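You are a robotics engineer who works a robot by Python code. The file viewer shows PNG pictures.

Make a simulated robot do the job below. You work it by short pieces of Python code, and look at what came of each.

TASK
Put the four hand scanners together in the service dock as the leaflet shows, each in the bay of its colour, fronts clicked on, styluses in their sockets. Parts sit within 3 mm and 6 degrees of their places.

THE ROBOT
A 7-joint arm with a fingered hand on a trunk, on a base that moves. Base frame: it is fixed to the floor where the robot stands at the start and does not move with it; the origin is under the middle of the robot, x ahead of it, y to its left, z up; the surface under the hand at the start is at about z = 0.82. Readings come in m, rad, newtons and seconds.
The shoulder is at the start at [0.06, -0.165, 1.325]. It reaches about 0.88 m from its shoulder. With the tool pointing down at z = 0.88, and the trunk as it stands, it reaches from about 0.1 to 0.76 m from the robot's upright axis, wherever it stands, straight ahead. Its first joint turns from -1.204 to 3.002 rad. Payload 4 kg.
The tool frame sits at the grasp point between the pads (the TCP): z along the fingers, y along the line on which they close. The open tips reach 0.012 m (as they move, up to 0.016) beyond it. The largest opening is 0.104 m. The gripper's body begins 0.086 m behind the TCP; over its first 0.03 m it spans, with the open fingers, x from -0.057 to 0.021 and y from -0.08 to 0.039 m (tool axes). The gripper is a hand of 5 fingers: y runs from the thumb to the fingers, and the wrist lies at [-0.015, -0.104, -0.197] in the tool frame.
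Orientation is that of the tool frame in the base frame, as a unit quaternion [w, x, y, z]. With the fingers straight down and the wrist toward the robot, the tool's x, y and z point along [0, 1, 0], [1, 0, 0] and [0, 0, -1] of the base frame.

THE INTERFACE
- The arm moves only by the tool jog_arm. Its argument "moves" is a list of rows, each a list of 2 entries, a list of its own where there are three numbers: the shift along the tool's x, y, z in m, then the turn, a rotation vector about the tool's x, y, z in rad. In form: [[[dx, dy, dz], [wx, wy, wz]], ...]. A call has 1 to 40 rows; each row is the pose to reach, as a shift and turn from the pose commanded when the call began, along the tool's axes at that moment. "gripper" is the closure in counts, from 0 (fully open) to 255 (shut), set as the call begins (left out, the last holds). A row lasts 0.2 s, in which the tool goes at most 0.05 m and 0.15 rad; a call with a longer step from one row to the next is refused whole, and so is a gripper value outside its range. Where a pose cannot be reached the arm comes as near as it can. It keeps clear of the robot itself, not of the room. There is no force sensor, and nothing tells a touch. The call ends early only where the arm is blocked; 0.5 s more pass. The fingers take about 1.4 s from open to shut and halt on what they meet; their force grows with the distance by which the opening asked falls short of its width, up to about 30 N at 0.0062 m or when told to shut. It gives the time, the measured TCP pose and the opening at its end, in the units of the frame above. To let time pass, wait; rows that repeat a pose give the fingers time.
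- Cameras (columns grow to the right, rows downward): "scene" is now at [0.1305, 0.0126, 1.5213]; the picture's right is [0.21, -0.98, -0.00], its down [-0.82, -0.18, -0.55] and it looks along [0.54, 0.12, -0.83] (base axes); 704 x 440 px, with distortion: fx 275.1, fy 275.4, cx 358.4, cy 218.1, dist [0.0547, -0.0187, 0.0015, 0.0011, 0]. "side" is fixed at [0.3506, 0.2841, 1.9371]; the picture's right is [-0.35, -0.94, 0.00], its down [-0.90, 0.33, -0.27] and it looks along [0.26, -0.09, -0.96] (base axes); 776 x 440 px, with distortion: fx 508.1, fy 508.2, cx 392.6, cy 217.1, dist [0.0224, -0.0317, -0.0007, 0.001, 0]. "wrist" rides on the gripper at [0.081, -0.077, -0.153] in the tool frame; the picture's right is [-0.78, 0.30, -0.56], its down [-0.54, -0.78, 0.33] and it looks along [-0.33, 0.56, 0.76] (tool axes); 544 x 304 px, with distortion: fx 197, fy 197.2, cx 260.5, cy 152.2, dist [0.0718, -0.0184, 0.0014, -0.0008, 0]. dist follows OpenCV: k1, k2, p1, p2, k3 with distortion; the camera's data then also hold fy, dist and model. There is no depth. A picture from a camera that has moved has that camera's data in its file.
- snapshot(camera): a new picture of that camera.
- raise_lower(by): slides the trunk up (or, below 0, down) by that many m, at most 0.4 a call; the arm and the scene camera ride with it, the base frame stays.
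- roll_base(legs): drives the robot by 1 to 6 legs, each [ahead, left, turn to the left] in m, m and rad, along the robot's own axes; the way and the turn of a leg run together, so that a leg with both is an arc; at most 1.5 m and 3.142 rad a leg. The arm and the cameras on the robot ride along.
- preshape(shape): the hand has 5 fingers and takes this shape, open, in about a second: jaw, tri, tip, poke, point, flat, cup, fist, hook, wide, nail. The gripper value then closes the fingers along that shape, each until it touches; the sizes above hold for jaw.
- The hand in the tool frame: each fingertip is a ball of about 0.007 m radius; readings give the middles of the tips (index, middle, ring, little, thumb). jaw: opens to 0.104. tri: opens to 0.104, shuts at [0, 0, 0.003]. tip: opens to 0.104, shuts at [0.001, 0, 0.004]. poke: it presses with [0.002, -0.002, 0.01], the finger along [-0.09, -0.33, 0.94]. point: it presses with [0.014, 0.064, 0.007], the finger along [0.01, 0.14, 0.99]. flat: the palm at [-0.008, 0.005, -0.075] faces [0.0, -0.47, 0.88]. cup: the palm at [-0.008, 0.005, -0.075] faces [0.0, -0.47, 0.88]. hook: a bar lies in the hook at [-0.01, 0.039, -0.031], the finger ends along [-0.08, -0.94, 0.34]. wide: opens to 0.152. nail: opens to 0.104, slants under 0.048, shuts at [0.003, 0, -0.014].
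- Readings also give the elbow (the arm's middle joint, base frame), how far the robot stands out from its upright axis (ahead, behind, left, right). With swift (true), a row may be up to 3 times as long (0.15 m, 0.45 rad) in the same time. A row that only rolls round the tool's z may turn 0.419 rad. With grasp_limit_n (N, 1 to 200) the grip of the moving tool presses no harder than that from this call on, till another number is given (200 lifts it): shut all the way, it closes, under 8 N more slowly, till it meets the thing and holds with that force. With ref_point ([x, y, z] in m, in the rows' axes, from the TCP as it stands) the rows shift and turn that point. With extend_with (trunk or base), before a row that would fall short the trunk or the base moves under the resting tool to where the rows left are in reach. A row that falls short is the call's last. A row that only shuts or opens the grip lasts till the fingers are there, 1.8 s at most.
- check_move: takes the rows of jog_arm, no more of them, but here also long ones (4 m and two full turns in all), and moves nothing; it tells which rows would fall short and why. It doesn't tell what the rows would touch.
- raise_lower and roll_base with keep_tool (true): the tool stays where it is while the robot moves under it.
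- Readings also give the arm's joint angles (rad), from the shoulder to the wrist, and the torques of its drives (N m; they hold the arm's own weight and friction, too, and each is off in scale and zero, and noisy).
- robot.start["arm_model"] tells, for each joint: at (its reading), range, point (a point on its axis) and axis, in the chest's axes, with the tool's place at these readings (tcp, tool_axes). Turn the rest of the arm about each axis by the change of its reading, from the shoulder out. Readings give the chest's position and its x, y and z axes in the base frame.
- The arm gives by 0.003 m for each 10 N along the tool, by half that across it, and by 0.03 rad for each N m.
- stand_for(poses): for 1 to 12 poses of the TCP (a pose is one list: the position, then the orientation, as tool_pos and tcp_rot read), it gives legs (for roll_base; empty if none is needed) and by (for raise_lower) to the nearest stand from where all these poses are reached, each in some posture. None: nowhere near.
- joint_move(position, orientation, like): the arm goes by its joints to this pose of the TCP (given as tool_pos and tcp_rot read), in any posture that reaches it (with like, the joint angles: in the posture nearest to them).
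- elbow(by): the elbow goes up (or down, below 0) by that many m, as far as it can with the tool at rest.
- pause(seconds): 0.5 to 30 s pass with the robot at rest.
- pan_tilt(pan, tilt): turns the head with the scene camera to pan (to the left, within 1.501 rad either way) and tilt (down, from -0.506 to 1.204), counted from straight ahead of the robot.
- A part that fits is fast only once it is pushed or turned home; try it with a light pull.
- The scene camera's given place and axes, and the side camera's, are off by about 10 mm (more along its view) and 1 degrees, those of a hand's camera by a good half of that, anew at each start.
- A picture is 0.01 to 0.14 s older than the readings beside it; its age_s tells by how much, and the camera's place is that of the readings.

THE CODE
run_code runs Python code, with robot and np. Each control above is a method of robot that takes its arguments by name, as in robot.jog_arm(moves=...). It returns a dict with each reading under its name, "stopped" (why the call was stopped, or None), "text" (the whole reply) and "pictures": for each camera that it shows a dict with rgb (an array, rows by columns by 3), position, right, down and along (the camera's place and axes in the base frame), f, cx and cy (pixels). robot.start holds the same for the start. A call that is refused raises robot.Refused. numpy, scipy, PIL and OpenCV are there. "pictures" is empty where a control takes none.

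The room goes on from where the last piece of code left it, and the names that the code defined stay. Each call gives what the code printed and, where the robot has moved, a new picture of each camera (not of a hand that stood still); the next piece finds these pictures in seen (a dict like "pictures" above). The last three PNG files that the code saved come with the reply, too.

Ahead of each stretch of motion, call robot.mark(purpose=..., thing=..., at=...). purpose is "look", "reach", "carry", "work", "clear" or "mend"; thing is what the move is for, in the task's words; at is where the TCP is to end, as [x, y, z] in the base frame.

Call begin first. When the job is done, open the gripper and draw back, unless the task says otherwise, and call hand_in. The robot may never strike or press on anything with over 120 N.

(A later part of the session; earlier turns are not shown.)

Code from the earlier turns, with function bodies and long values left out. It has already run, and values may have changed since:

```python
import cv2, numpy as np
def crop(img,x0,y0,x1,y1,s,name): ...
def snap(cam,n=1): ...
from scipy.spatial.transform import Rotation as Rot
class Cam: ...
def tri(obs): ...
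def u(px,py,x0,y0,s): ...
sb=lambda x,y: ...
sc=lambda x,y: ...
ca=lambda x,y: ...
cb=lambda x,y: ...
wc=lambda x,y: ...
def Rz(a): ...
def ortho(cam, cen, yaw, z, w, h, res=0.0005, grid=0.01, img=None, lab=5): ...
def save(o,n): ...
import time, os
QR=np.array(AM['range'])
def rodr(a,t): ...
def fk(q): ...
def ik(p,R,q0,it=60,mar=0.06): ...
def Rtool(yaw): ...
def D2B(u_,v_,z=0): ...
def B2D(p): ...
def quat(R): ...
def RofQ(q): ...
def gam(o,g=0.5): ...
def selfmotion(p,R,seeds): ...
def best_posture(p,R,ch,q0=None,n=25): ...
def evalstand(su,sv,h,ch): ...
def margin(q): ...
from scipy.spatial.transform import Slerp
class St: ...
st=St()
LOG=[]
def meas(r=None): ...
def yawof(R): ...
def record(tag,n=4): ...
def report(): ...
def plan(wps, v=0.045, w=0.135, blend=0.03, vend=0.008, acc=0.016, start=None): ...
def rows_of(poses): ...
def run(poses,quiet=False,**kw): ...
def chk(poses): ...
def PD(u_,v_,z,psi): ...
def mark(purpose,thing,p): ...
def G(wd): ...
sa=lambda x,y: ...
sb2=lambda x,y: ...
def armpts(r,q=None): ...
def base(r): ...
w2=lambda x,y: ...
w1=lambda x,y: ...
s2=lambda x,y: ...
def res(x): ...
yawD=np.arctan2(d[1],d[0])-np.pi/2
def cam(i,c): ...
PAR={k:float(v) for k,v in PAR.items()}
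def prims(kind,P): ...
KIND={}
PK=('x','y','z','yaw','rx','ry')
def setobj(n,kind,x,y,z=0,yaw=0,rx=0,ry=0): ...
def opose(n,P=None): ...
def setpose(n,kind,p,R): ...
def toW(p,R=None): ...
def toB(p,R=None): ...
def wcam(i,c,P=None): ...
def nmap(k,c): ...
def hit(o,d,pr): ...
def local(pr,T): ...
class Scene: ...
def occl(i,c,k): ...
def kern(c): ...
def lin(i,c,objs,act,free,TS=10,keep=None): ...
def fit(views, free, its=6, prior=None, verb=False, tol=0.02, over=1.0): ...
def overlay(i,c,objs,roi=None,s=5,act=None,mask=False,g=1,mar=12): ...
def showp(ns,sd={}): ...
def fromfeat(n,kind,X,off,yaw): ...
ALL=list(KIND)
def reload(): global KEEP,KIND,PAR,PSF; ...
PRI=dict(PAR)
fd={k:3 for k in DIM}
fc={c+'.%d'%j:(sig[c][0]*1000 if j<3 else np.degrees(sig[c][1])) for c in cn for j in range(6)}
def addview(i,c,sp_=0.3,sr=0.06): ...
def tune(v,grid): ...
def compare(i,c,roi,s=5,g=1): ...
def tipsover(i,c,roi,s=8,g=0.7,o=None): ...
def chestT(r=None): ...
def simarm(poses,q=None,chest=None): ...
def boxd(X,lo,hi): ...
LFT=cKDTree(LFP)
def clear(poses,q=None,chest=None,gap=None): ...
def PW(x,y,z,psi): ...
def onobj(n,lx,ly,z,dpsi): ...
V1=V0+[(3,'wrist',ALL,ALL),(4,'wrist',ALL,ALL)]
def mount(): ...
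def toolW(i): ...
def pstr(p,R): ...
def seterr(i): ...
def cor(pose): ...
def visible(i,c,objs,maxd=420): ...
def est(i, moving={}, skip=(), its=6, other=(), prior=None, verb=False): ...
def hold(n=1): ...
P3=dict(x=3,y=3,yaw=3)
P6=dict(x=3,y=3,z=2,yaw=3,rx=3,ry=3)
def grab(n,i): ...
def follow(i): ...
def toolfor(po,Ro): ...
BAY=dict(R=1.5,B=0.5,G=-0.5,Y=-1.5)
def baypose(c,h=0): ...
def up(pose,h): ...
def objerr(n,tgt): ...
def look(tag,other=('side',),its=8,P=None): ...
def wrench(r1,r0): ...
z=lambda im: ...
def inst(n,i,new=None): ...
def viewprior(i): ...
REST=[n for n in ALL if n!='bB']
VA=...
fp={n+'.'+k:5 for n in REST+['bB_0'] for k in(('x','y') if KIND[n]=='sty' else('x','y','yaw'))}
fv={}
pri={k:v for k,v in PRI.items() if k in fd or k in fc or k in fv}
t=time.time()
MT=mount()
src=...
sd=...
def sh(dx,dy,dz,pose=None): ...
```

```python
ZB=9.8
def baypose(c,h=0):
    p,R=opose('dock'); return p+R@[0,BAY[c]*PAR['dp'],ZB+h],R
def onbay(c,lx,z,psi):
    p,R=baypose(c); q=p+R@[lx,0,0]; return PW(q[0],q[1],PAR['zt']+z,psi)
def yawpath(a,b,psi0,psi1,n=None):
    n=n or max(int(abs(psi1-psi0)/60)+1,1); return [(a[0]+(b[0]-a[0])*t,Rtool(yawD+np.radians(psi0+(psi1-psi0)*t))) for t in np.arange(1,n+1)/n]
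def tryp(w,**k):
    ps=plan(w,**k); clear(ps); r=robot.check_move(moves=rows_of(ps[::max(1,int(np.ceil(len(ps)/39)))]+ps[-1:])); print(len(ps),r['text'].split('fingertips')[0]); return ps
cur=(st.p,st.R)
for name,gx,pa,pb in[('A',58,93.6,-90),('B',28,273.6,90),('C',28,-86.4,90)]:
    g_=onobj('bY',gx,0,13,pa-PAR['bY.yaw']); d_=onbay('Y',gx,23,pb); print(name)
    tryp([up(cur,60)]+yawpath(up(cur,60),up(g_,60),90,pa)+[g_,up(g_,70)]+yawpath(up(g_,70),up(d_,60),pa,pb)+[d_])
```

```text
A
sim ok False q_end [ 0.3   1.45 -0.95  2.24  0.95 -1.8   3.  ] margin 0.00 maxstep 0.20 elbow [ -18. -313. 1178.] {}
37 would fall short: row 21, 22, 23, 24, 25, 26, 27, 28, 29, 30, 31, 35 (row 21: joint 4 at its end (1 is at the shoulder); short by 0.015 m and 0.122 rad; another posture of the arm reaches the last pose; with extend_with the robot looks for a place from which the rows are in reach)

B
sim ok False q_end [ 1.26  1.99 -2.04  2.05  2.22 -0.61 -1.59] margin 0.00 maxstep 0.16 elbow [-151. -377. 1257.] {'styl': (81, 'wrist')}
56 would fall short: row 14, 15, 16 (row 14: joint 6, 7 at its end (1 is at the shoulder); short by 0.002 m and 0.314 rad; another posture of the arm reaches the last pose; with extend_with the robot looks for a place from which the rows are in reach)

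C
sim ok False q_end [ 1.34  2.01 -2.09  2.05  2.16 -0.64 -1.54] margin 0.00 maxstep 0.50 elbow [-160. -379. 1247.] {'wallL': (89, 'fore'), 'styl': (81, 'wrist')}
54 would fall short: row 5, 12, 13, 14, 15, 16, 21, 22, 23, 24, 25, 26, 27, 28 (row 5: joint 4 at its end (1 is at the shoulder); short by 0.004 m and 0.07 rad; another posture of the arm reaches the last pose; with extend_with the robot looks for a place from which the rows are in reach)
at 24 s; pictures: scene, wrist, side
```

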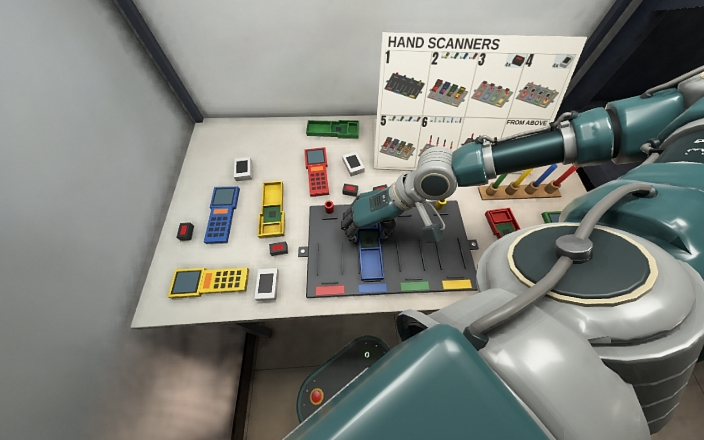

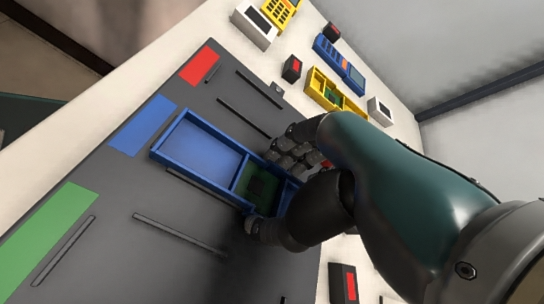

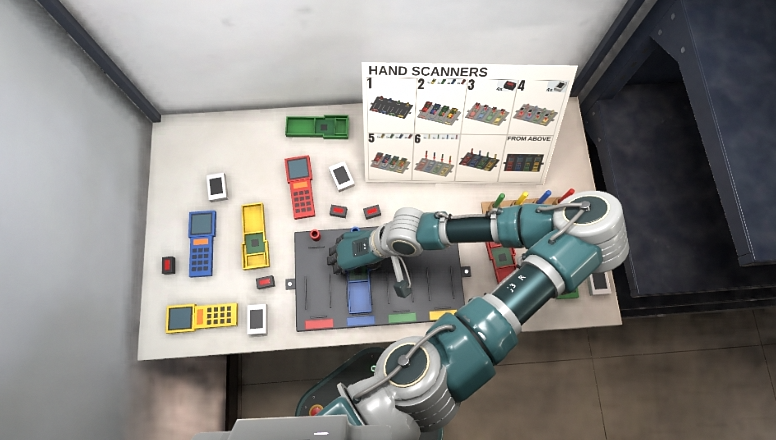

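```python
def wallview(i,c,u0,res=1.5):
    k=wcam(i,c); vv,zz=np.meshgrid(np.arange(560,-500,-res),np.arange(1500,800,-res)); uv=k.proj(np.stack([np.full(vv.shape,u0),vv,zz],-1)).astype(np.float32)
    g_=cv2.remap(k.img,uv[...,0],uv[...,1],cv2.INTER_LINEAR).mean(2).astype(np.float32); return g_
o=[]
for i,c in[(0,'side'),(0,'scene'),(2,'scene'),(0,'wrist')]:
    g_=wallview(i,c,455); h=cv2.GaussianBlur(g_,(0,0),3)-cv2.GaussianBlur(g_,(0,0),20); o.append(np.clip(128+h*25,0,255).astype(np.uint8))
save(np.vstack([np.hstack(o[:2]),np.hstack(o[2:])]),'a.png')
crop(gam(LOG[5]['pics']['wrist']['rgb'],1.0),230,0,480,304,4,'b.png')
```

```text
at 24 s; pictures: a.png, b.png
```

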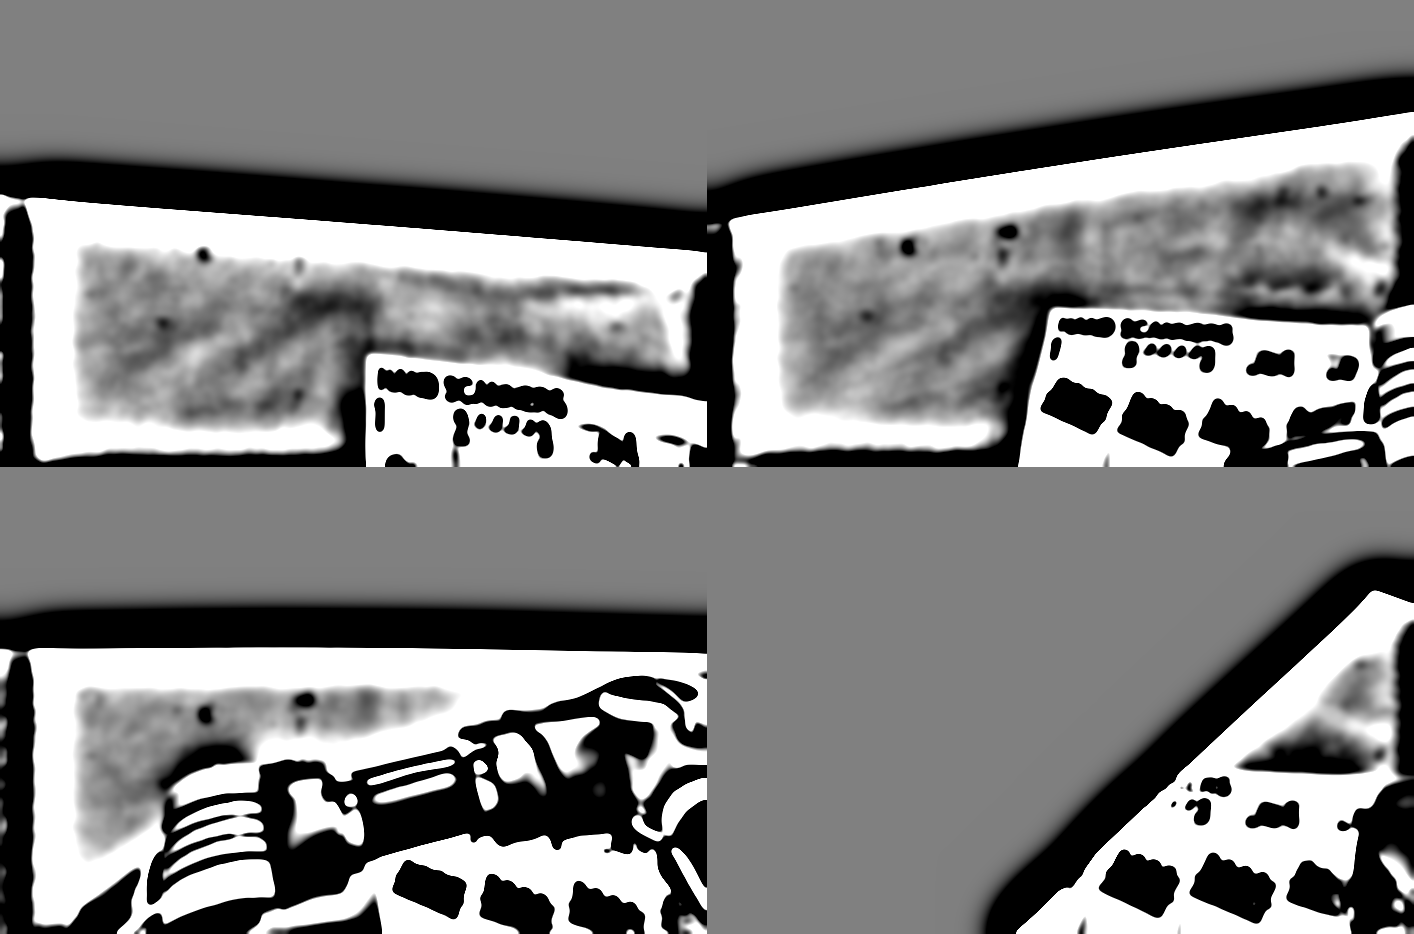

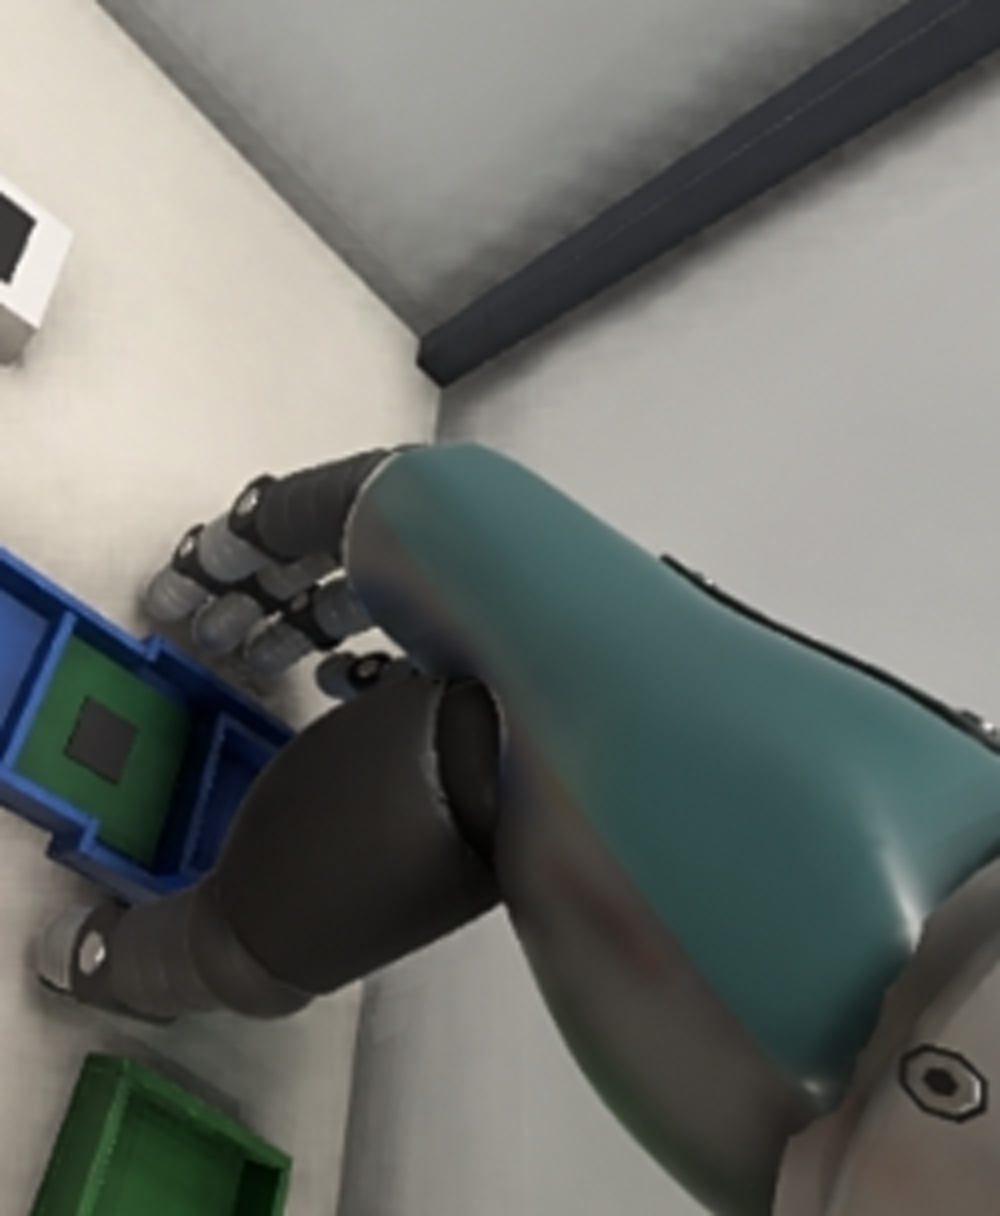

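```python
def wl(i,c,j,ii):
    k=wcam(i,c); return (k,k.proj(np.array([455,560-1.5*j,1500-1.5*ii])))
print(tri([wl(0,'side',203,255),wl(0,'scene',201,246),wl(2,'scene',205,247)]))
print(tri([wl(0,'side',163,323),wl(0,'scene',160,316)]),tri([wl(0,'scene',301,231),wl(2,'scene',305,233)]))
def toolgrid(i,c,roi,s,xp=-11):
    k=wcam(i,c); p,R=toolW(i); x0,y0,x1,y1=roi; o=cv2.resize(gam(k.img,0.7)[y0:y1,x0:x1],None,fx=s,fy=s,interpolation=cv2.INTER_CUBIC)
    for y,col in[(50,(0,255,0)),(60,(255,255,0)),(70,(255,0,255)),(80,(255,0,0))]:
        for z_ in(-50,-35,-20):
            X=np.array([[x,y,z_] for x in np.linspace(-40,10,30)])@R.T+p; q=((k.proj(X)-[x0,y0]+.5)*s-.5).round().astype(int)
            for a in q[::(1 if z_==-35 else 4)]: cv2.circle(o,(int(a[0]),int(a[1])),1,col,-1)
    return o
save(np.hstack([toolgrid(9,'side',(312,232,357,285),14),toolgrid(5,'side',(215,100,260,153),14)]),'a.png')
def onplane(i,uv,x):
    k=wcam(i,'wrist'); p,R=toolW(i); o=R.T@(k.C-p); d=k.ray(uv)[0]@R; return (o+d*(x-o[0])/d[0]).round(1)
for i,a,b in[(0,u(397,148,225,105,6),u(328,155,225,105,6)),(4,u(1063-660,124,225,105,6),u(968-660,192,225,105,6)),(6,u(1020,292,120,80,6),u(928,374,120,80,6))]: print(LOG[i]['r']['finger_gap'],onplane(i,a,13),onplane(i,b,13))
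```

```text
(array([ 440.18908832,  248.82874131, 1137.91285528]), [array([ 0.2, -0.5]), array([-0.3,  0.1]), array([0.2, 0.2])])
(array([ 441.80326577,  309.10888585, 1034.40174071]), [array([-0. ,  0.1]), array([ 0., -0.])]) (array([ 442.80566779,  102.23561646, 1158.28986752]), [array([-0.1,  0.3]), array([ 0. , -0.4])])
0.1036 [ 13.   49.3 -30.7] [13.  59.9 -9.3]
0.075 [ 13.   54.9 -30.3] [13.  52.4 -6.8]
0.0535 [ 13.   52.2 -28.1] [13.  44.7 -7.3]
at 24 s; pictures: a.png
```

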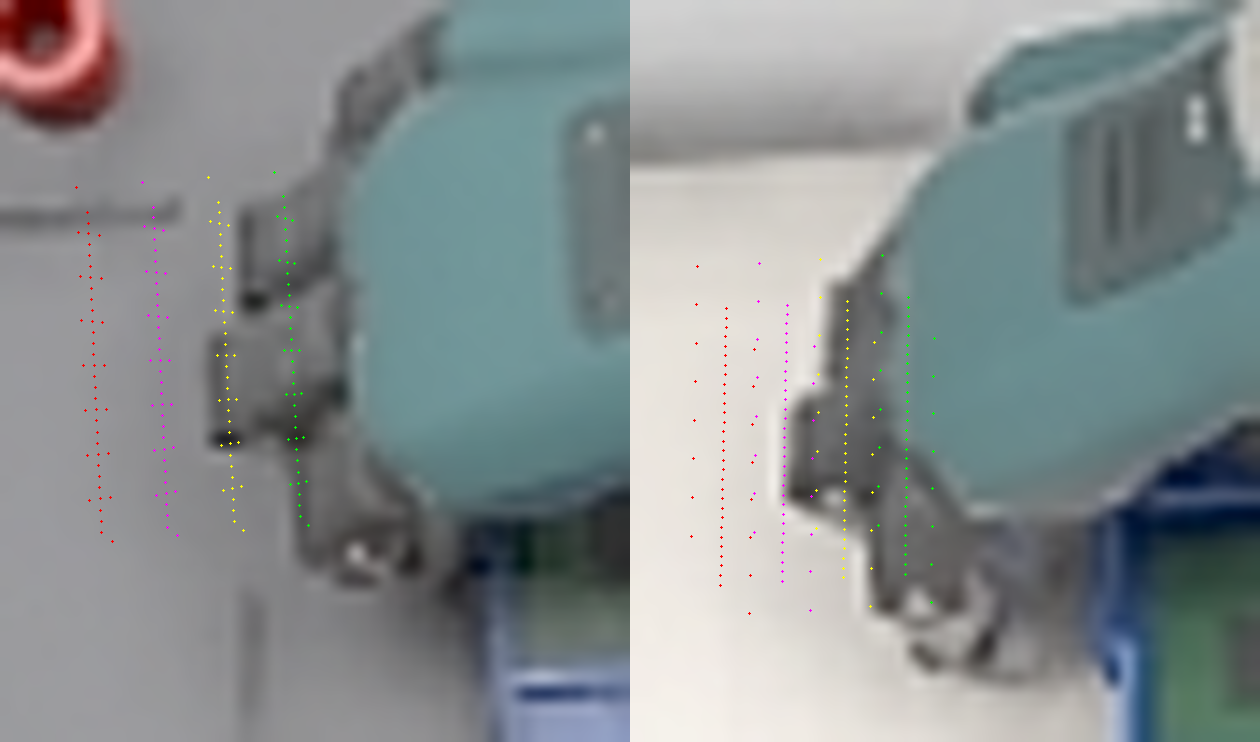

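```python
def clear(poses,q=None,chest=None,gap=None):
    sm=simarm(poses,q,chest); best={}; hg=(gap or st.r['finger_gap'])*500; bul=62+(hg-26)*0.45
    for (p,R),(q,ok,A) in zip(poses,sm):
        p,R=toW(p,R); T=lambda a:p+R@np.array(a,float)
        segs={'upper':(A[1],A[3],70),'fore':(A[3],A[5],58),'wrist':(A[5],T([-15,-40,-135]),50),'cam':(T([86,-79,-155]),T([86,-79,-155]),28),'knuck':(T([5,25,-75]),T([-42,25,-75]),20),'thumb':(T([0,-hg-7,2]),T([0,-40,-70]),13),'fing':(T([6,bul-8,-32]),T([-45,bul-12,-35]),8)}
        for n,(a,b,rr) in segs.items():
            X=a+(b-a)*np.linspace(0,1,14)[:,None]
            ds={'leaflet':LFT.query(X)[0].min(),'shelfUp':boxd(X,[-90,-2000,1150],[500,-548,1228]).min(),'shelfMid':boxd(X,[-90,-2000,790],[500,-548,862]).min(),'wallL':(530-X[:,1]).min(),'wallB':(440-X[:,0]).min(),'styl':boxd(X,[133,-432,820],[147,-266,927]).min()}
            for o,d_ in ds.items():
                if d_-rr<best.get(o,(1e9,))[0]: best[o]=(int(d_-rr),n)
    Q=np.array([a[0] for a in sm])
    print('sim ok',all(a[1] for a in sm),'q_end',Q[-1].round(2),'margin %.2f'%np.minimum(Q-QR[:,0],QR[:,1]-Q).min(),'maxstep %.2f'%(abs(np.diff(Q,axis=0)).max() if len(Q)>1 else 0),'elbow',sm[-1][2][3].round(0),{k:v for k,v in best.items() if v[0]<90})
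    return Q[-1]
gp=onobj('bG',28,-1.5,13.5,90); print(pstr(*toW(*gp)))
# the part's y axis points to the wall, so -1.5 is toward the robot
ps=tryp([up((st.p,st.R),60),sh(-25,0,62,gp),sh(-5,0,32,gp)],blend=0.035); clear(ps+[gp],gap=0.064)
mark('clear','blue back',up((st.p,st.R),40)[0])
run(hold(1),gripper=G(0.065),quiet=True); st.held=None
mark('reach','green back',gp[0])
run(ps); i=record('hover bG'); est(i,{'bG':P3}); seterr(i); print(st.ep*1000)
sd=fit([(i,'side',ALL,['bB']),(i,'scene',ALL,['bB','dock'])],{**{'bB.'+k:v for k,v in P6.items()},**addview(i,'scene',0.6,0.15)},its=6); objerr('bB',baypose('B'))
```

```text
[370.77  97.38 834.5 ] yaw -4.21 tilt [0. 0.]
sim ok True q_end [ 1.14  0.96 -1.42  1.42  0.71 -1.11  1.34] margin 0.20 maxstep 0.22 elbow [  85. -166. 1143.] {'leaflet': (23, 'knuck'), 'wallB': (11, 'fing')}
17 every row is in reach

sim ok True q_end [ 1.1   0.92 -1.43  1.34  0.68 -1.04  1.35] margin 0.20 maxstep 0.22 elbow [  85. -156. 1130.] {'leaflet': (23, 'knuck'), 'wallB': (4, 'fing')}
t=29.5 stopped None | dock [365.9  97.4 865.4] yaw -4.26 err mm [ 0.1 -0.  -1.1] rot err deg [-0.18  0.14 -0.04] gap 0.064
  q [1.197, 0.972, -1.508, 1.447, 0.724, -1.1, 1.381] tau [13.42, 3.74, 5.03, 0.77, -0.94, 0.26, 0.01] elbow [ 0.089 -0.167  1.152]
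fit [6.1] step 0.01 view corr [-0.34 -0.94 -0.6  -0.07  0.08  0.05] | tool [363.29  97.27 865.41] yaw -4.31 tilt [-0.21  0.17]
bG       x 374.56(0.07) y 125.14(0.10) z 0.00 yaw -94.22(0.07) rx 0.00 ry 0.00
[-2.4069397   0.61523439 -1.08974192]
bB off target [-1.11 -0.51  0.76] ypr [ 0.29 -0.07  0.34]
at 30 s; pictures: scene, wrist, side
```

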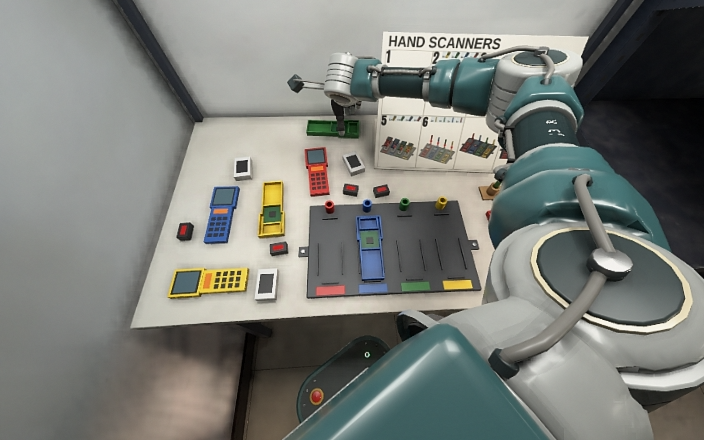

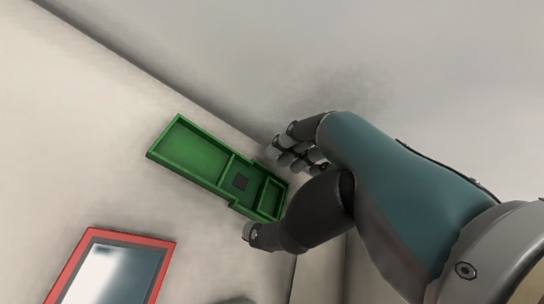

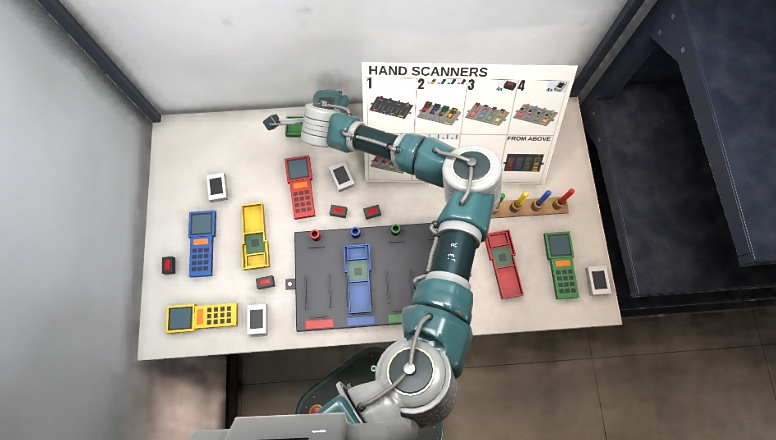

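```python
gp=onobj('bG',28,-1.3,13.5,90)
run(plan([cor(up(gp,17)),cor(gp)],vend=0.004,acc=0.006,blend=0.004)); t0=st.r
i=record('at bG'); est(i,{'bG':P3}); print('target',pstr(*toW(*gp))); wrench(st.r,LOG[i-1]['r'])
```

```text
t=31.2 stopped None | dock [372.2  97.  834.9] yaw -4.26 err mm [-1.5 -0.4 -0.7] rot err deg [-0.03  0.03 -0.14] gap 0.064
  q [1.147, 0.935, -1.508, 1.365, 0.693, -1.025, 1.395] tau [14.26, 3.9, 4.75, 0.7, -0.81, 0.17, -0.07] elbow [ 0.086 -0.158  1.136]
fit [6.5] step 0.14 view corr [-0.55 -1.21 -0.03 -0.02  0.21 -0.08] | tool [371.32  97.15 835.  ] yaw -4.36 tilt [ 0.28 -0.04]
bG       x 374.89(0.07) y 124.98(0.09) z 0.00 yaw -94.35(0.08) rx 0.00 ry 0.00
target [371.21  97.31 834.5 ] yaw -4.22 tilt [0. 0.]
F [-0.5  0.1 -0.9] M [ 0.09 -0.41 -0.03] | F only [ 1.3  0.6 -1.3]
at 31 s; pictures: scene, wrist, side
```

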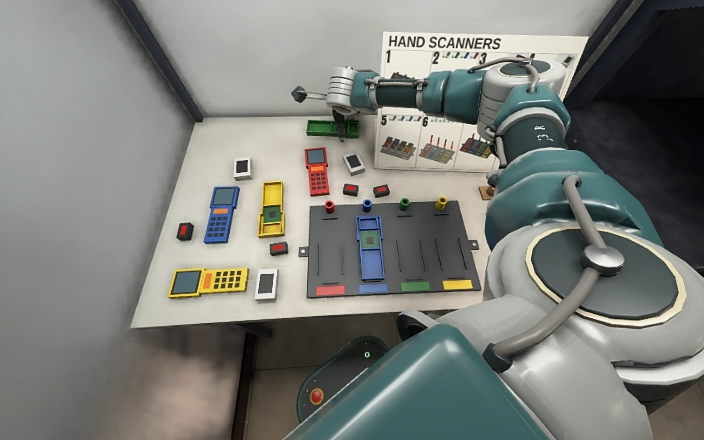

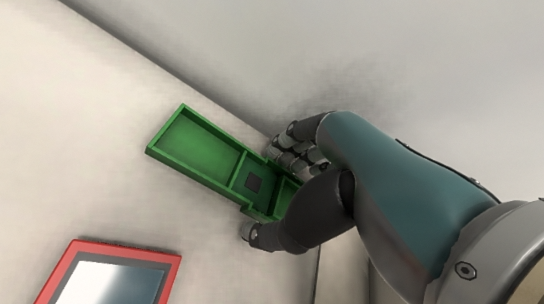

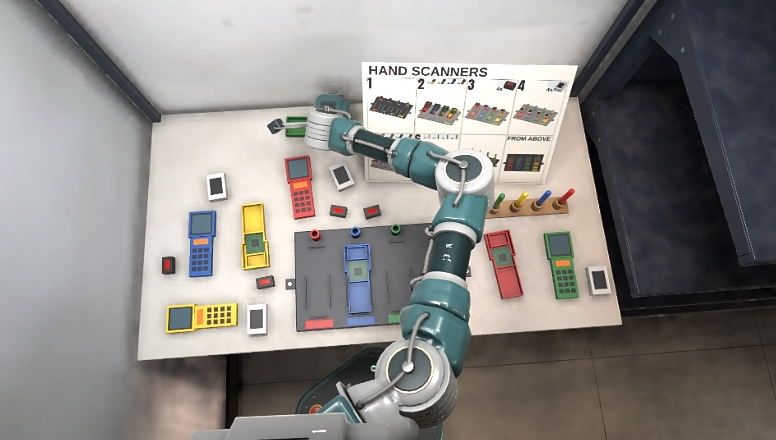

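```python
def heldclear(poses,skip=()):
    pr=prims(KIND[st.held],PAR); lo=pr[:,[0,2,4]].min(0); hi=pr[:,[1,3,5]].max(0)
    T=np.array([[a,b,c] for a in np.linspace(0,1,21) for b in np.linspace(0,1,7) for c in(0,1)]); Xl=lo+(hi-lo)*T; best={}
    dense=[]
    for a,b in zip([(st.p,st.R)]+poses[:-1],poses):
        sl=Slerp([0,1],Rot.from_matrix([a[1],b[1]])); dense+=[(a[0]+(b[0]-a[0])*t,sl(t).as_matrix()) for t in(.33,.67,1)]
    Xs=np.array([(Xl@st.rel[1].T+st.rel[0])@toW(*q)[1].T+toW(*q)[0] for q in dense]).reshape(-1,3)
    best['leaflet']=LFT.query(Xs)[0].min(); best['wallB']=(440-Xs[:,0]).min(); best['wallL']=(530-Xs[:,1]).min()
    for n in ALL:
        if n==st.held or n in skip: continue
        p,R=opose(n); Y=(Xs-p)@R; best[n]=min(boxd(Y,q[[0,2,4]],q[[1,3,5]]).min() for q in prims(KIND[n],PAR))
    print('held',{k:round(float(v),1) for k,v in best.items() if v<25})
def grip(n,wd,lim,other=()):
    r=run(hold(1),gripper=G(wd),grasp_limit_n=lim); print(r['fingertips']); i=record('grip '+n); est(i,{n:P6},other=other); grab(n,i); seterr(i); return i
mark('reach','green back',gp[0])
i=grip('bG',0.050,15)
tg=toolfor(*baypose('G')); cur=(st.p,st.R)
ps=tryp([sh(-4,0,55,cur),PW(170,95,910,35),up(tg,62),up(tg,10)],blend=0.045,acc=0.013,vend=0.006); heldclear(ps)
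```

```text
t=32.5 stopped None | dock [372.3  96.8 835. ] yaw -4.26 err mm [-1.4 -0.6 -0.6] rot err deg [-0.01 -0.13 -0.14] gap 0.052
  q [1.147, 0.935, -1.508, 1.365, 0.693, -1.025, 1.395] tau [14.11, 3.79, 4.97, 0.71, -0.89, 0.22, 0.01] elbow [ 0.086 -0.158  1.136]
[[0.006, 0.0331, 0.0041], [-0.0111, 0.0344, 0.0041], [-0.0274, 0.034, 0.0004], [-0.0442, 0.0298, -0.0122], [0.0009, -0.0338, 0.0028]]
fit [8.7] step 0.91 view corr [-0.8  -0.69  0.12 -0.17  0.1  -0.06] | tool [371.56  97.09 835.66] yaw -4.35 tilt [ 0.12 -0.17]
bG       x 377.98(0.12) y 122.60(0.12) z -5.01(0.31) yaw -96.62(0.17) rx 8.10(0.31) ry -3.02(0.32)
in hand [25.88  4.41 19.74] [-2.26 -3.16  7.95]
sim ok True q_end [ 1.06  1.77 -1.73  2.23  1.7  -0.61 -0.81] margin 0.22 maxstep 0.29 elbow [ -75. -351. 1249.] {'leaflet': (26, 'wrist'), 'wallB': (5, 'fing')}
18 every row is in reach

held {'wallB': 23.6, 'dock': 5.5}
at 33 s; pictures: scene, wrist, side
```

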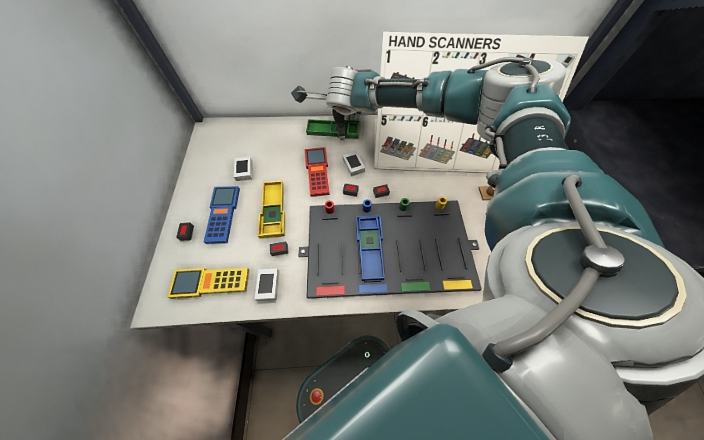

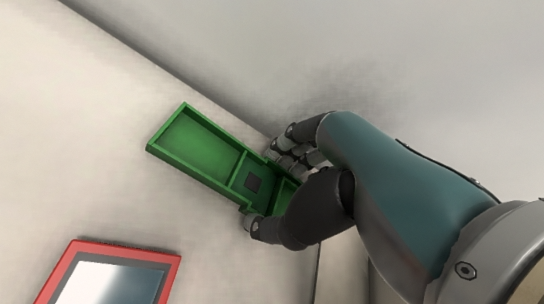

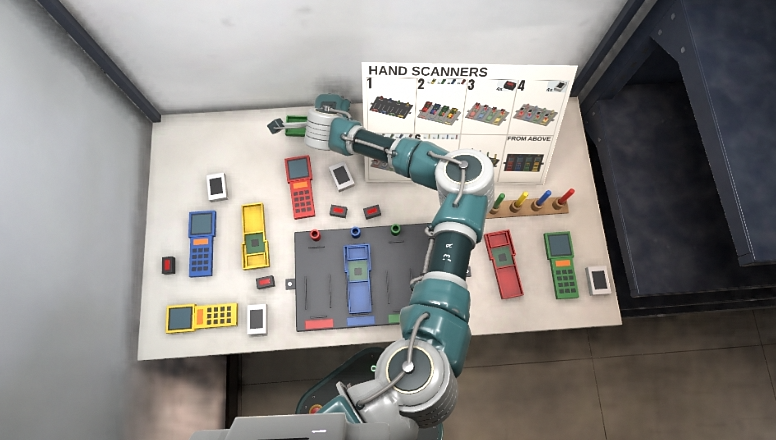

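```python
src=src.replace("    sy,am,sc=PSF[c]\n","    sy,am,sc=PSF[c];sy=np.hypot(sy,BL[0]);sc=np.hypot(sc,BL[0])\n").replace("OCC={}\n","OCC={};BL=[0]\n")
src=src.replace("cv2.MORPH_ELLIPSE,(7,7)","cv2.MORPH_ELLIPSE,(2*RK+1,2*RK+1)").replace("    if (i,c) not in OCC:","    RK=3 if not BL[0] else 5\n    if (i,c) not in OCC:")
src=src.replace("obs=k.img[y0:y1,x0:x1][yy,xx]","obs=(cv2.GaussianBlur(k.img.astype(np.float32),(0,0),BL[0]) if BL[0] else k.img)[y0:y1,x0:x1][yy,xx]").replace("Rr=3*SS;","Rr=RK*SS;")
src=src.replace("(ul[:,0]>tx*TS-3)&(ul[:,0]<tx*TS+TS+2)&(ul[:,1]>ty*TS-3)&(ul[:,1]<ty*TS+TS+2)","(ul[:,0]>tx*TS-RK)&(ul[:,0]<tx*TS+TS+RK-1)&(ul[:,1]>ty*TS-RK)&(ul[:,1]<ty*TS+TS+RK-1)")
src=src.replace("    RK=3 if not","    TS=10 if not BL[0] else 20\n    RK=3 if not").replace("lam=np.r_[np.full(len(ls),0.8),.5,.5,.5]","lam=np.r_[np.full(len(ls),0.8 if not BL[0] else 6),.5,.5,.5]")
reload()
def coarse(i,n,free,its=6,cams=('wrist',)):
    BL[0]=1.5
    try: fit([(i,c,visible(i,c,ALL,900),[n]) for c in cams],{n+'.'+k:v for k,v in free.items()},its=its,tol=0.1,over=1.2)
    finally: BL[0]=0
setobj('bG','back',374.89,124.98,0,-94.35)
for j in range(6): PAR['v%dwrist.%d'%(i,j)]=0
coarse(i,'bG',P3); showp(['bG']); est(i,{'bG':P3}); est(i,{'bG':dict(x=1,y=1,z=0.5,yaw=1,rx=0.7,ry=0.5)}); grab('bG',i); seterr(i)
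save(tipsover(i,'wrist',(120,80,340,280),s=6,o=overlay(i,'wrist',ALL,roi=(120,80,340,280),s=6,g=0.7)),'a.png')
```

```text
bG       x 376.30 y 126.71 z 0.00 yaw -96.03 rx 0.00 ry 0.00
fit [6.4] step 0.21 view corr [-0.66 -1.07 -0.07 -0.04  0.18 -0.04] | tool [371.53  97.08 835.17] yaw -4.34 tilt [ 0.25 -0.09]
bG       x 375.34(0.08) y 125.31(0.11) z 0.00 yaw -95.86(0.08) rx 0.00 ry 0.00
fit [5.5] step 0.06 view corr [-1.05 -0.77 -0.11 -0.16  0.2   0.02] | tool [371.18  97.14 835.29] yaw -4.28 tilt [ 0.13 -0.07]
bG       x 374.84(0.08) y 125.35(0.07) z 0.22(0.23) yaw -95.85(0.08) rx -0.18(0.16) ry -0.22(0.19)
in hand [28.37  1.53 14.14] [-1.58 -0.36 -0.23]
at 33 s; pictures: a.png
```

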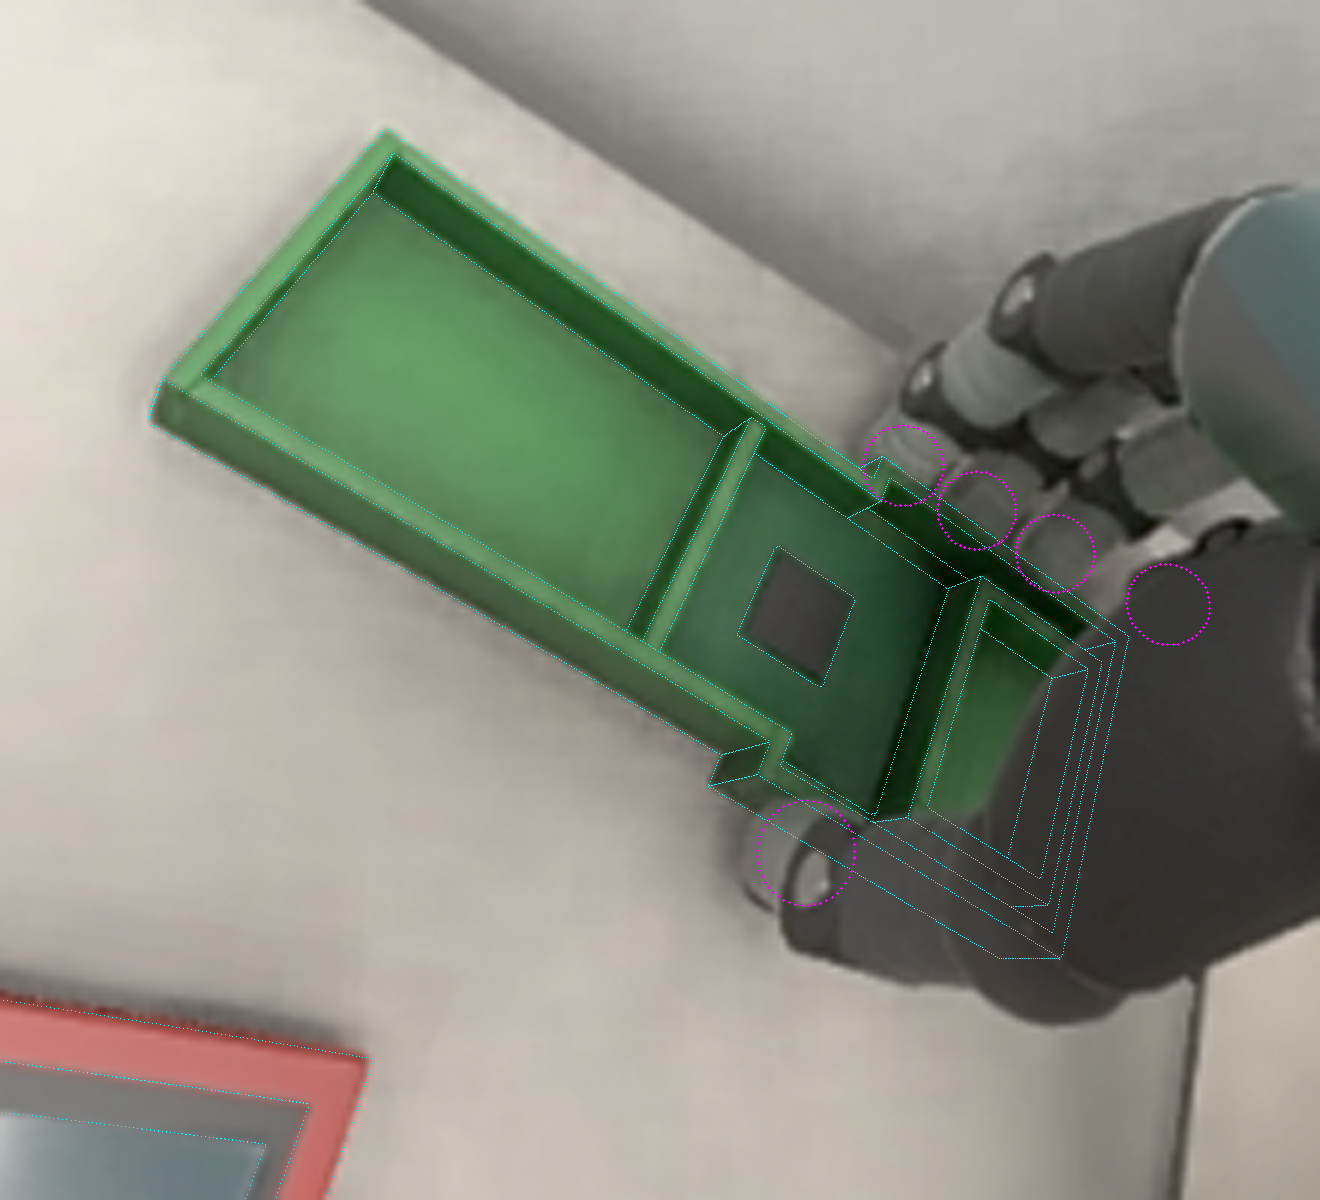

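```python
def look(tag,other=('side',),its=8,P=None,co=True):
    i=record(tag); addview(i,'wrist')
    if getattr(st,'held',None):
        follow(i)
        if co: coarse(i,st.held,dict(x=2,y=2,z=.5,yaw=2,rx=1,ry=1),its=5)
        est(i,{st.held:P or P6},other=other,its=its); grab(st.held,i)
    else: est(i)
    LOG[i]['state']={k:v for k,v in PAR.items() if k.split('.')[0] in ALL}
    seterr(i); print('arm err',(Rz(-yawD)@st.ep*1000).round(2),np.degrees(Rz(-yawD)@Rot.from_matrix(st.eR).as_rotvec()).round(2)); return i
tg=toolfor(*baypose('G')); cur=(st.p,st.R)
ps=tryp([sh(-4,0,55,cur),PW(170,100,910,35),up(tg,62),up(tg,11)],blend=0.045,acc=0.013,vend=0.006); heldclear(ps)
mark('carry','green back',tg[0])
run(ps); i=look('over bay G',other=['side','scene']); objerr('bG',baypose('G'))
```

```text
sim ok True q_end [ 1.05  1.82 -1.81  2.2   1.98 -0.45 -1.18] margin 0.22 maxstep 0.39 elbow [ -89. -357. 1256.] {'leaflet': (26, 'wrist'), 'wallB': (5, 'fing')}
18 every row is in reach

held {'dock': 6.5}
t=37.3 stopped None | dock [ 26.6 -44.4 856.7] yaw 91.64 err mm [-0.4  0.2  1. ] rot err deg [-0.03  0.37  0.05] gap 0.0519
  q [1.058, 1.82, -1.815, 2.208, 1.962, -0.456, -1.159] tau [0.84, 5.56, 3.02, 1.7, 0.13, 0.42, -0.01] elbow [-0.093 -0.356  1.257]
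fit [6.6, 9.5, 7.7] step 0.02 view corr [-0.5   1.66 -0.09 -0.13 -0.15 -0.  ] | tool [ 26.15 -45.06 856.38] yaw 91.57 tilt [0.26 0.52]
bG       x -2.19(0.03) y -45.39(0.06) z 20.96(0.09) yaw 0.84(0.06) rx -0.31(0.09) ry -0.10(0.11)
in hand [28.21  0.38 14.67] [-0.73 -0.61 -0.58]
arm err [-0.86 -0.43  0.64] [-0.    0.16 -0.02]
bG off target [-0.71 -1.56 11.19] ypr [ 0.82 -0.1  -0.34]
at 37 s; pictures: scene, wrist, side
```

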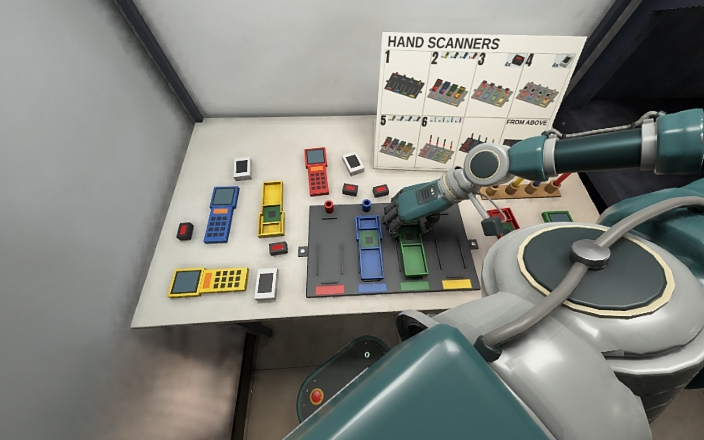

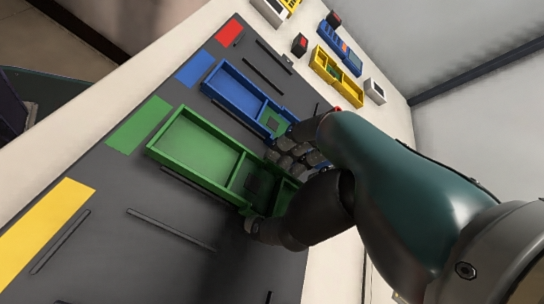

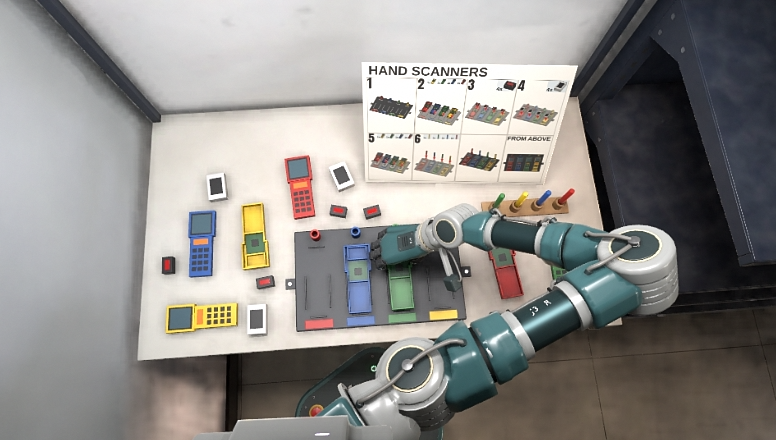

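```python
PAR['bB.rx']=PAR['bB.ry']=0; PAR['bB.z']=9.8
est(i,{'bG':P6,'bB':dict(x=2,y=2,z=2,yaw=2)},other=['side','scene']); grab('bG',i); seterr(i); objerr('bG',baypose('G'))
def offs(pose,dx=0,dy=0,dz=0): return (pose[0]+[dx,dy,dz],pose[1])
def lower(tgt,hs): return [cor(toolfor(*offs(tgt,dz=h))) for h in hs]
run(lower(offs(baypose('G'),-0.1),[9,7,4.5,2,0.5,-0.4])); i=look('seat G',other=['side','scene'],co=False); objerr('bG',baypose('G')); wrench(st.r,LOG[i-1]['r'])
```

```text
fit [6.2, 9.1, 7.7] step 0.02 view corr [-0.64  1.49 -0.34 -0.1  -0.18 -0.01] | tool [ 26.09 -45.17 856.2 ] yaw 91.56 tilt [0.29 0.5 ]
bG       x -2.24(0.03) y -45.48(0.05) z 20.76(0.09) yaw 0.85(0.06) rx -0.29(0.09) ry -0.10(0.11)
bB       x -2.45(0.04) y 45.55(0.06) z 9.81(0.07) yaw 0.33(0.05) rx 0.00 ry 0.00
in hand [28.21  0.39 14.68] [-0.71 -0.59 -0.58]
bG off target [-0.76 -1.65 10.98] ypr [ 0.83 -0.1  -0.32]
t=38.8 stopped None | dock [ 26.2 -45.  845.4] yaw 90.95 err mm [-1.5 -1.6  1.1] rot err deg [-0.28 -0.18  0.18] gap 0.052
  q [1.045, 1.794, -1.838, 2.189, 1.953, -0.412, -1.157] tau [1.24, 5.99, 2.79, 1.77, 0.15, 0.27, -0.05] elbow [-0.083 -0.354  1.253]
fit [6.1, 9.1, 7.2] step 0.02 view corr [ 0.29  1.02  0.77  0.03 -0.21  0.04] | tool [ 27.53 -44.02 845.01] yaw 90.77 tilt [0.35 0.26]
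bG       x -1.14(0.02) y -43.44(0.05) z 9.92(0.08) yaw -0.41(0.05) rx -0.24(0.08) ry -0.06(0.10)
in hand [28.59  0.88 14.22] [-1.18 -0.32 -0.59]
arm err [-0.18 -0.55  0.71] [-0.24 -0.19  0.  ]
bG off target [0.34 0.39 0.14] ypr [-0.43 -0.06 -0.27]
F [ 0.3  1.5 -1.3] M [-0.26 -0.05 -0.09] | F only [ 0.3  0.9 -1. ]
at 39 s; pictures: scene, wrist, side
```

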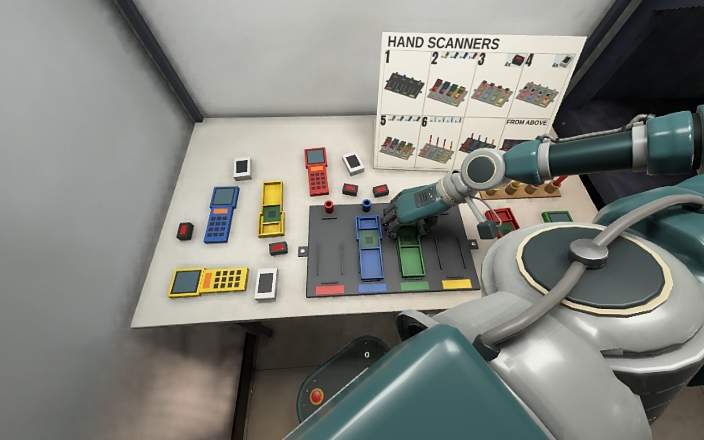

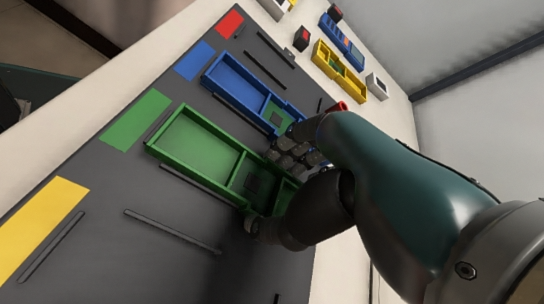

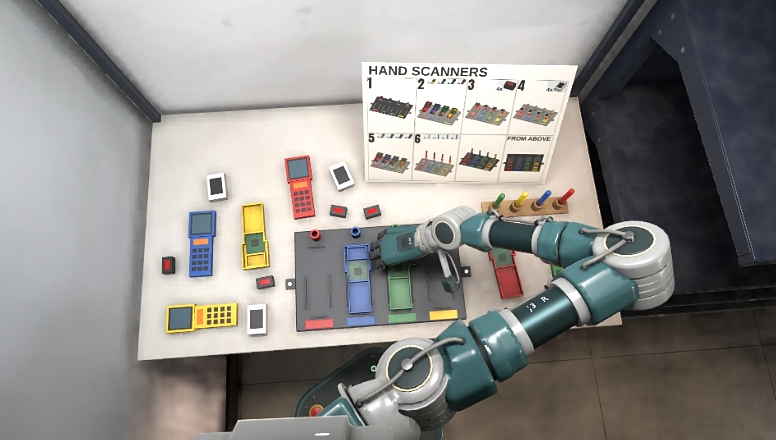

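```python
def release(wd,thing,h=30):
    n=st.held; PAR[n+'.rx']=PAR[n+'.ry']=0
    mark('clear',thing,up((st.p,st.R),h)[0]); run(hold(1),gripper=G(wd),quiet=True); st.held=None
gp=onobj('bR',27,0,13.5,90); cur=(st.p,st.R)
ps=tryp([up(cur,38),up(gp,48),up(gp,22)],blend=0.03)
release(0.068,'green back'); mark('reach','red back',gp[0])
run(ps); i=record('hover bR'); est(i,{'bR':P3,'bG':P3}); seterr(i); print(st.ep*1000); objerr('bG',baypose('G'))
```

```text
sim ok True q_end [ 1.31  2.09 -2.04  1.67  2.42 -1.04 -2.05] margin 0.29 maxstep 0.24 elbow [-185. -383. 1258.] {'styl': (41, 'knuck')}
9 every row is in reach

t=42.3 stopped None | dock [  32.6 -277.4  856.2] yaw 96.61 err mm [-2.5  1.1 -0.3] rot err deg [-0.11 -0.02  0.23] gap 0.067
  q [1.351, 2.114, -2.047, 1.691, 2.375, -1.054, -2.026] tau [-4.0, 2.94, 4.08, -0.38, 0.35, -0.18, -0.01] elbow [-0.191 -0.382  1.253]
fit [7.1] step 0.01 view corr [-0.04  0.47  0.37  0.11 -0.04 -0.11] | tool [  34.26 -278.23  855.99] yaw 96.46 tilt [-0.1  -0.04]
bR       x 8.09(0.04) y -281.99(0.05) z 0.00 yaw 6.20(0.05) rx 0.00 ry 0.00
bG       x -1.18(0.06) y -44.08(0.09) z 9.92 yaw -0.53(0.10) rx 0.00 ry 0.00
[-0.75743383  0.55381251 -0.51661503]
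bG off target [ 0.3  -0.25  0.14] ypr [-0.55 -0.   -0.03]
at 42 s; pictures: scene, wrist, side
```

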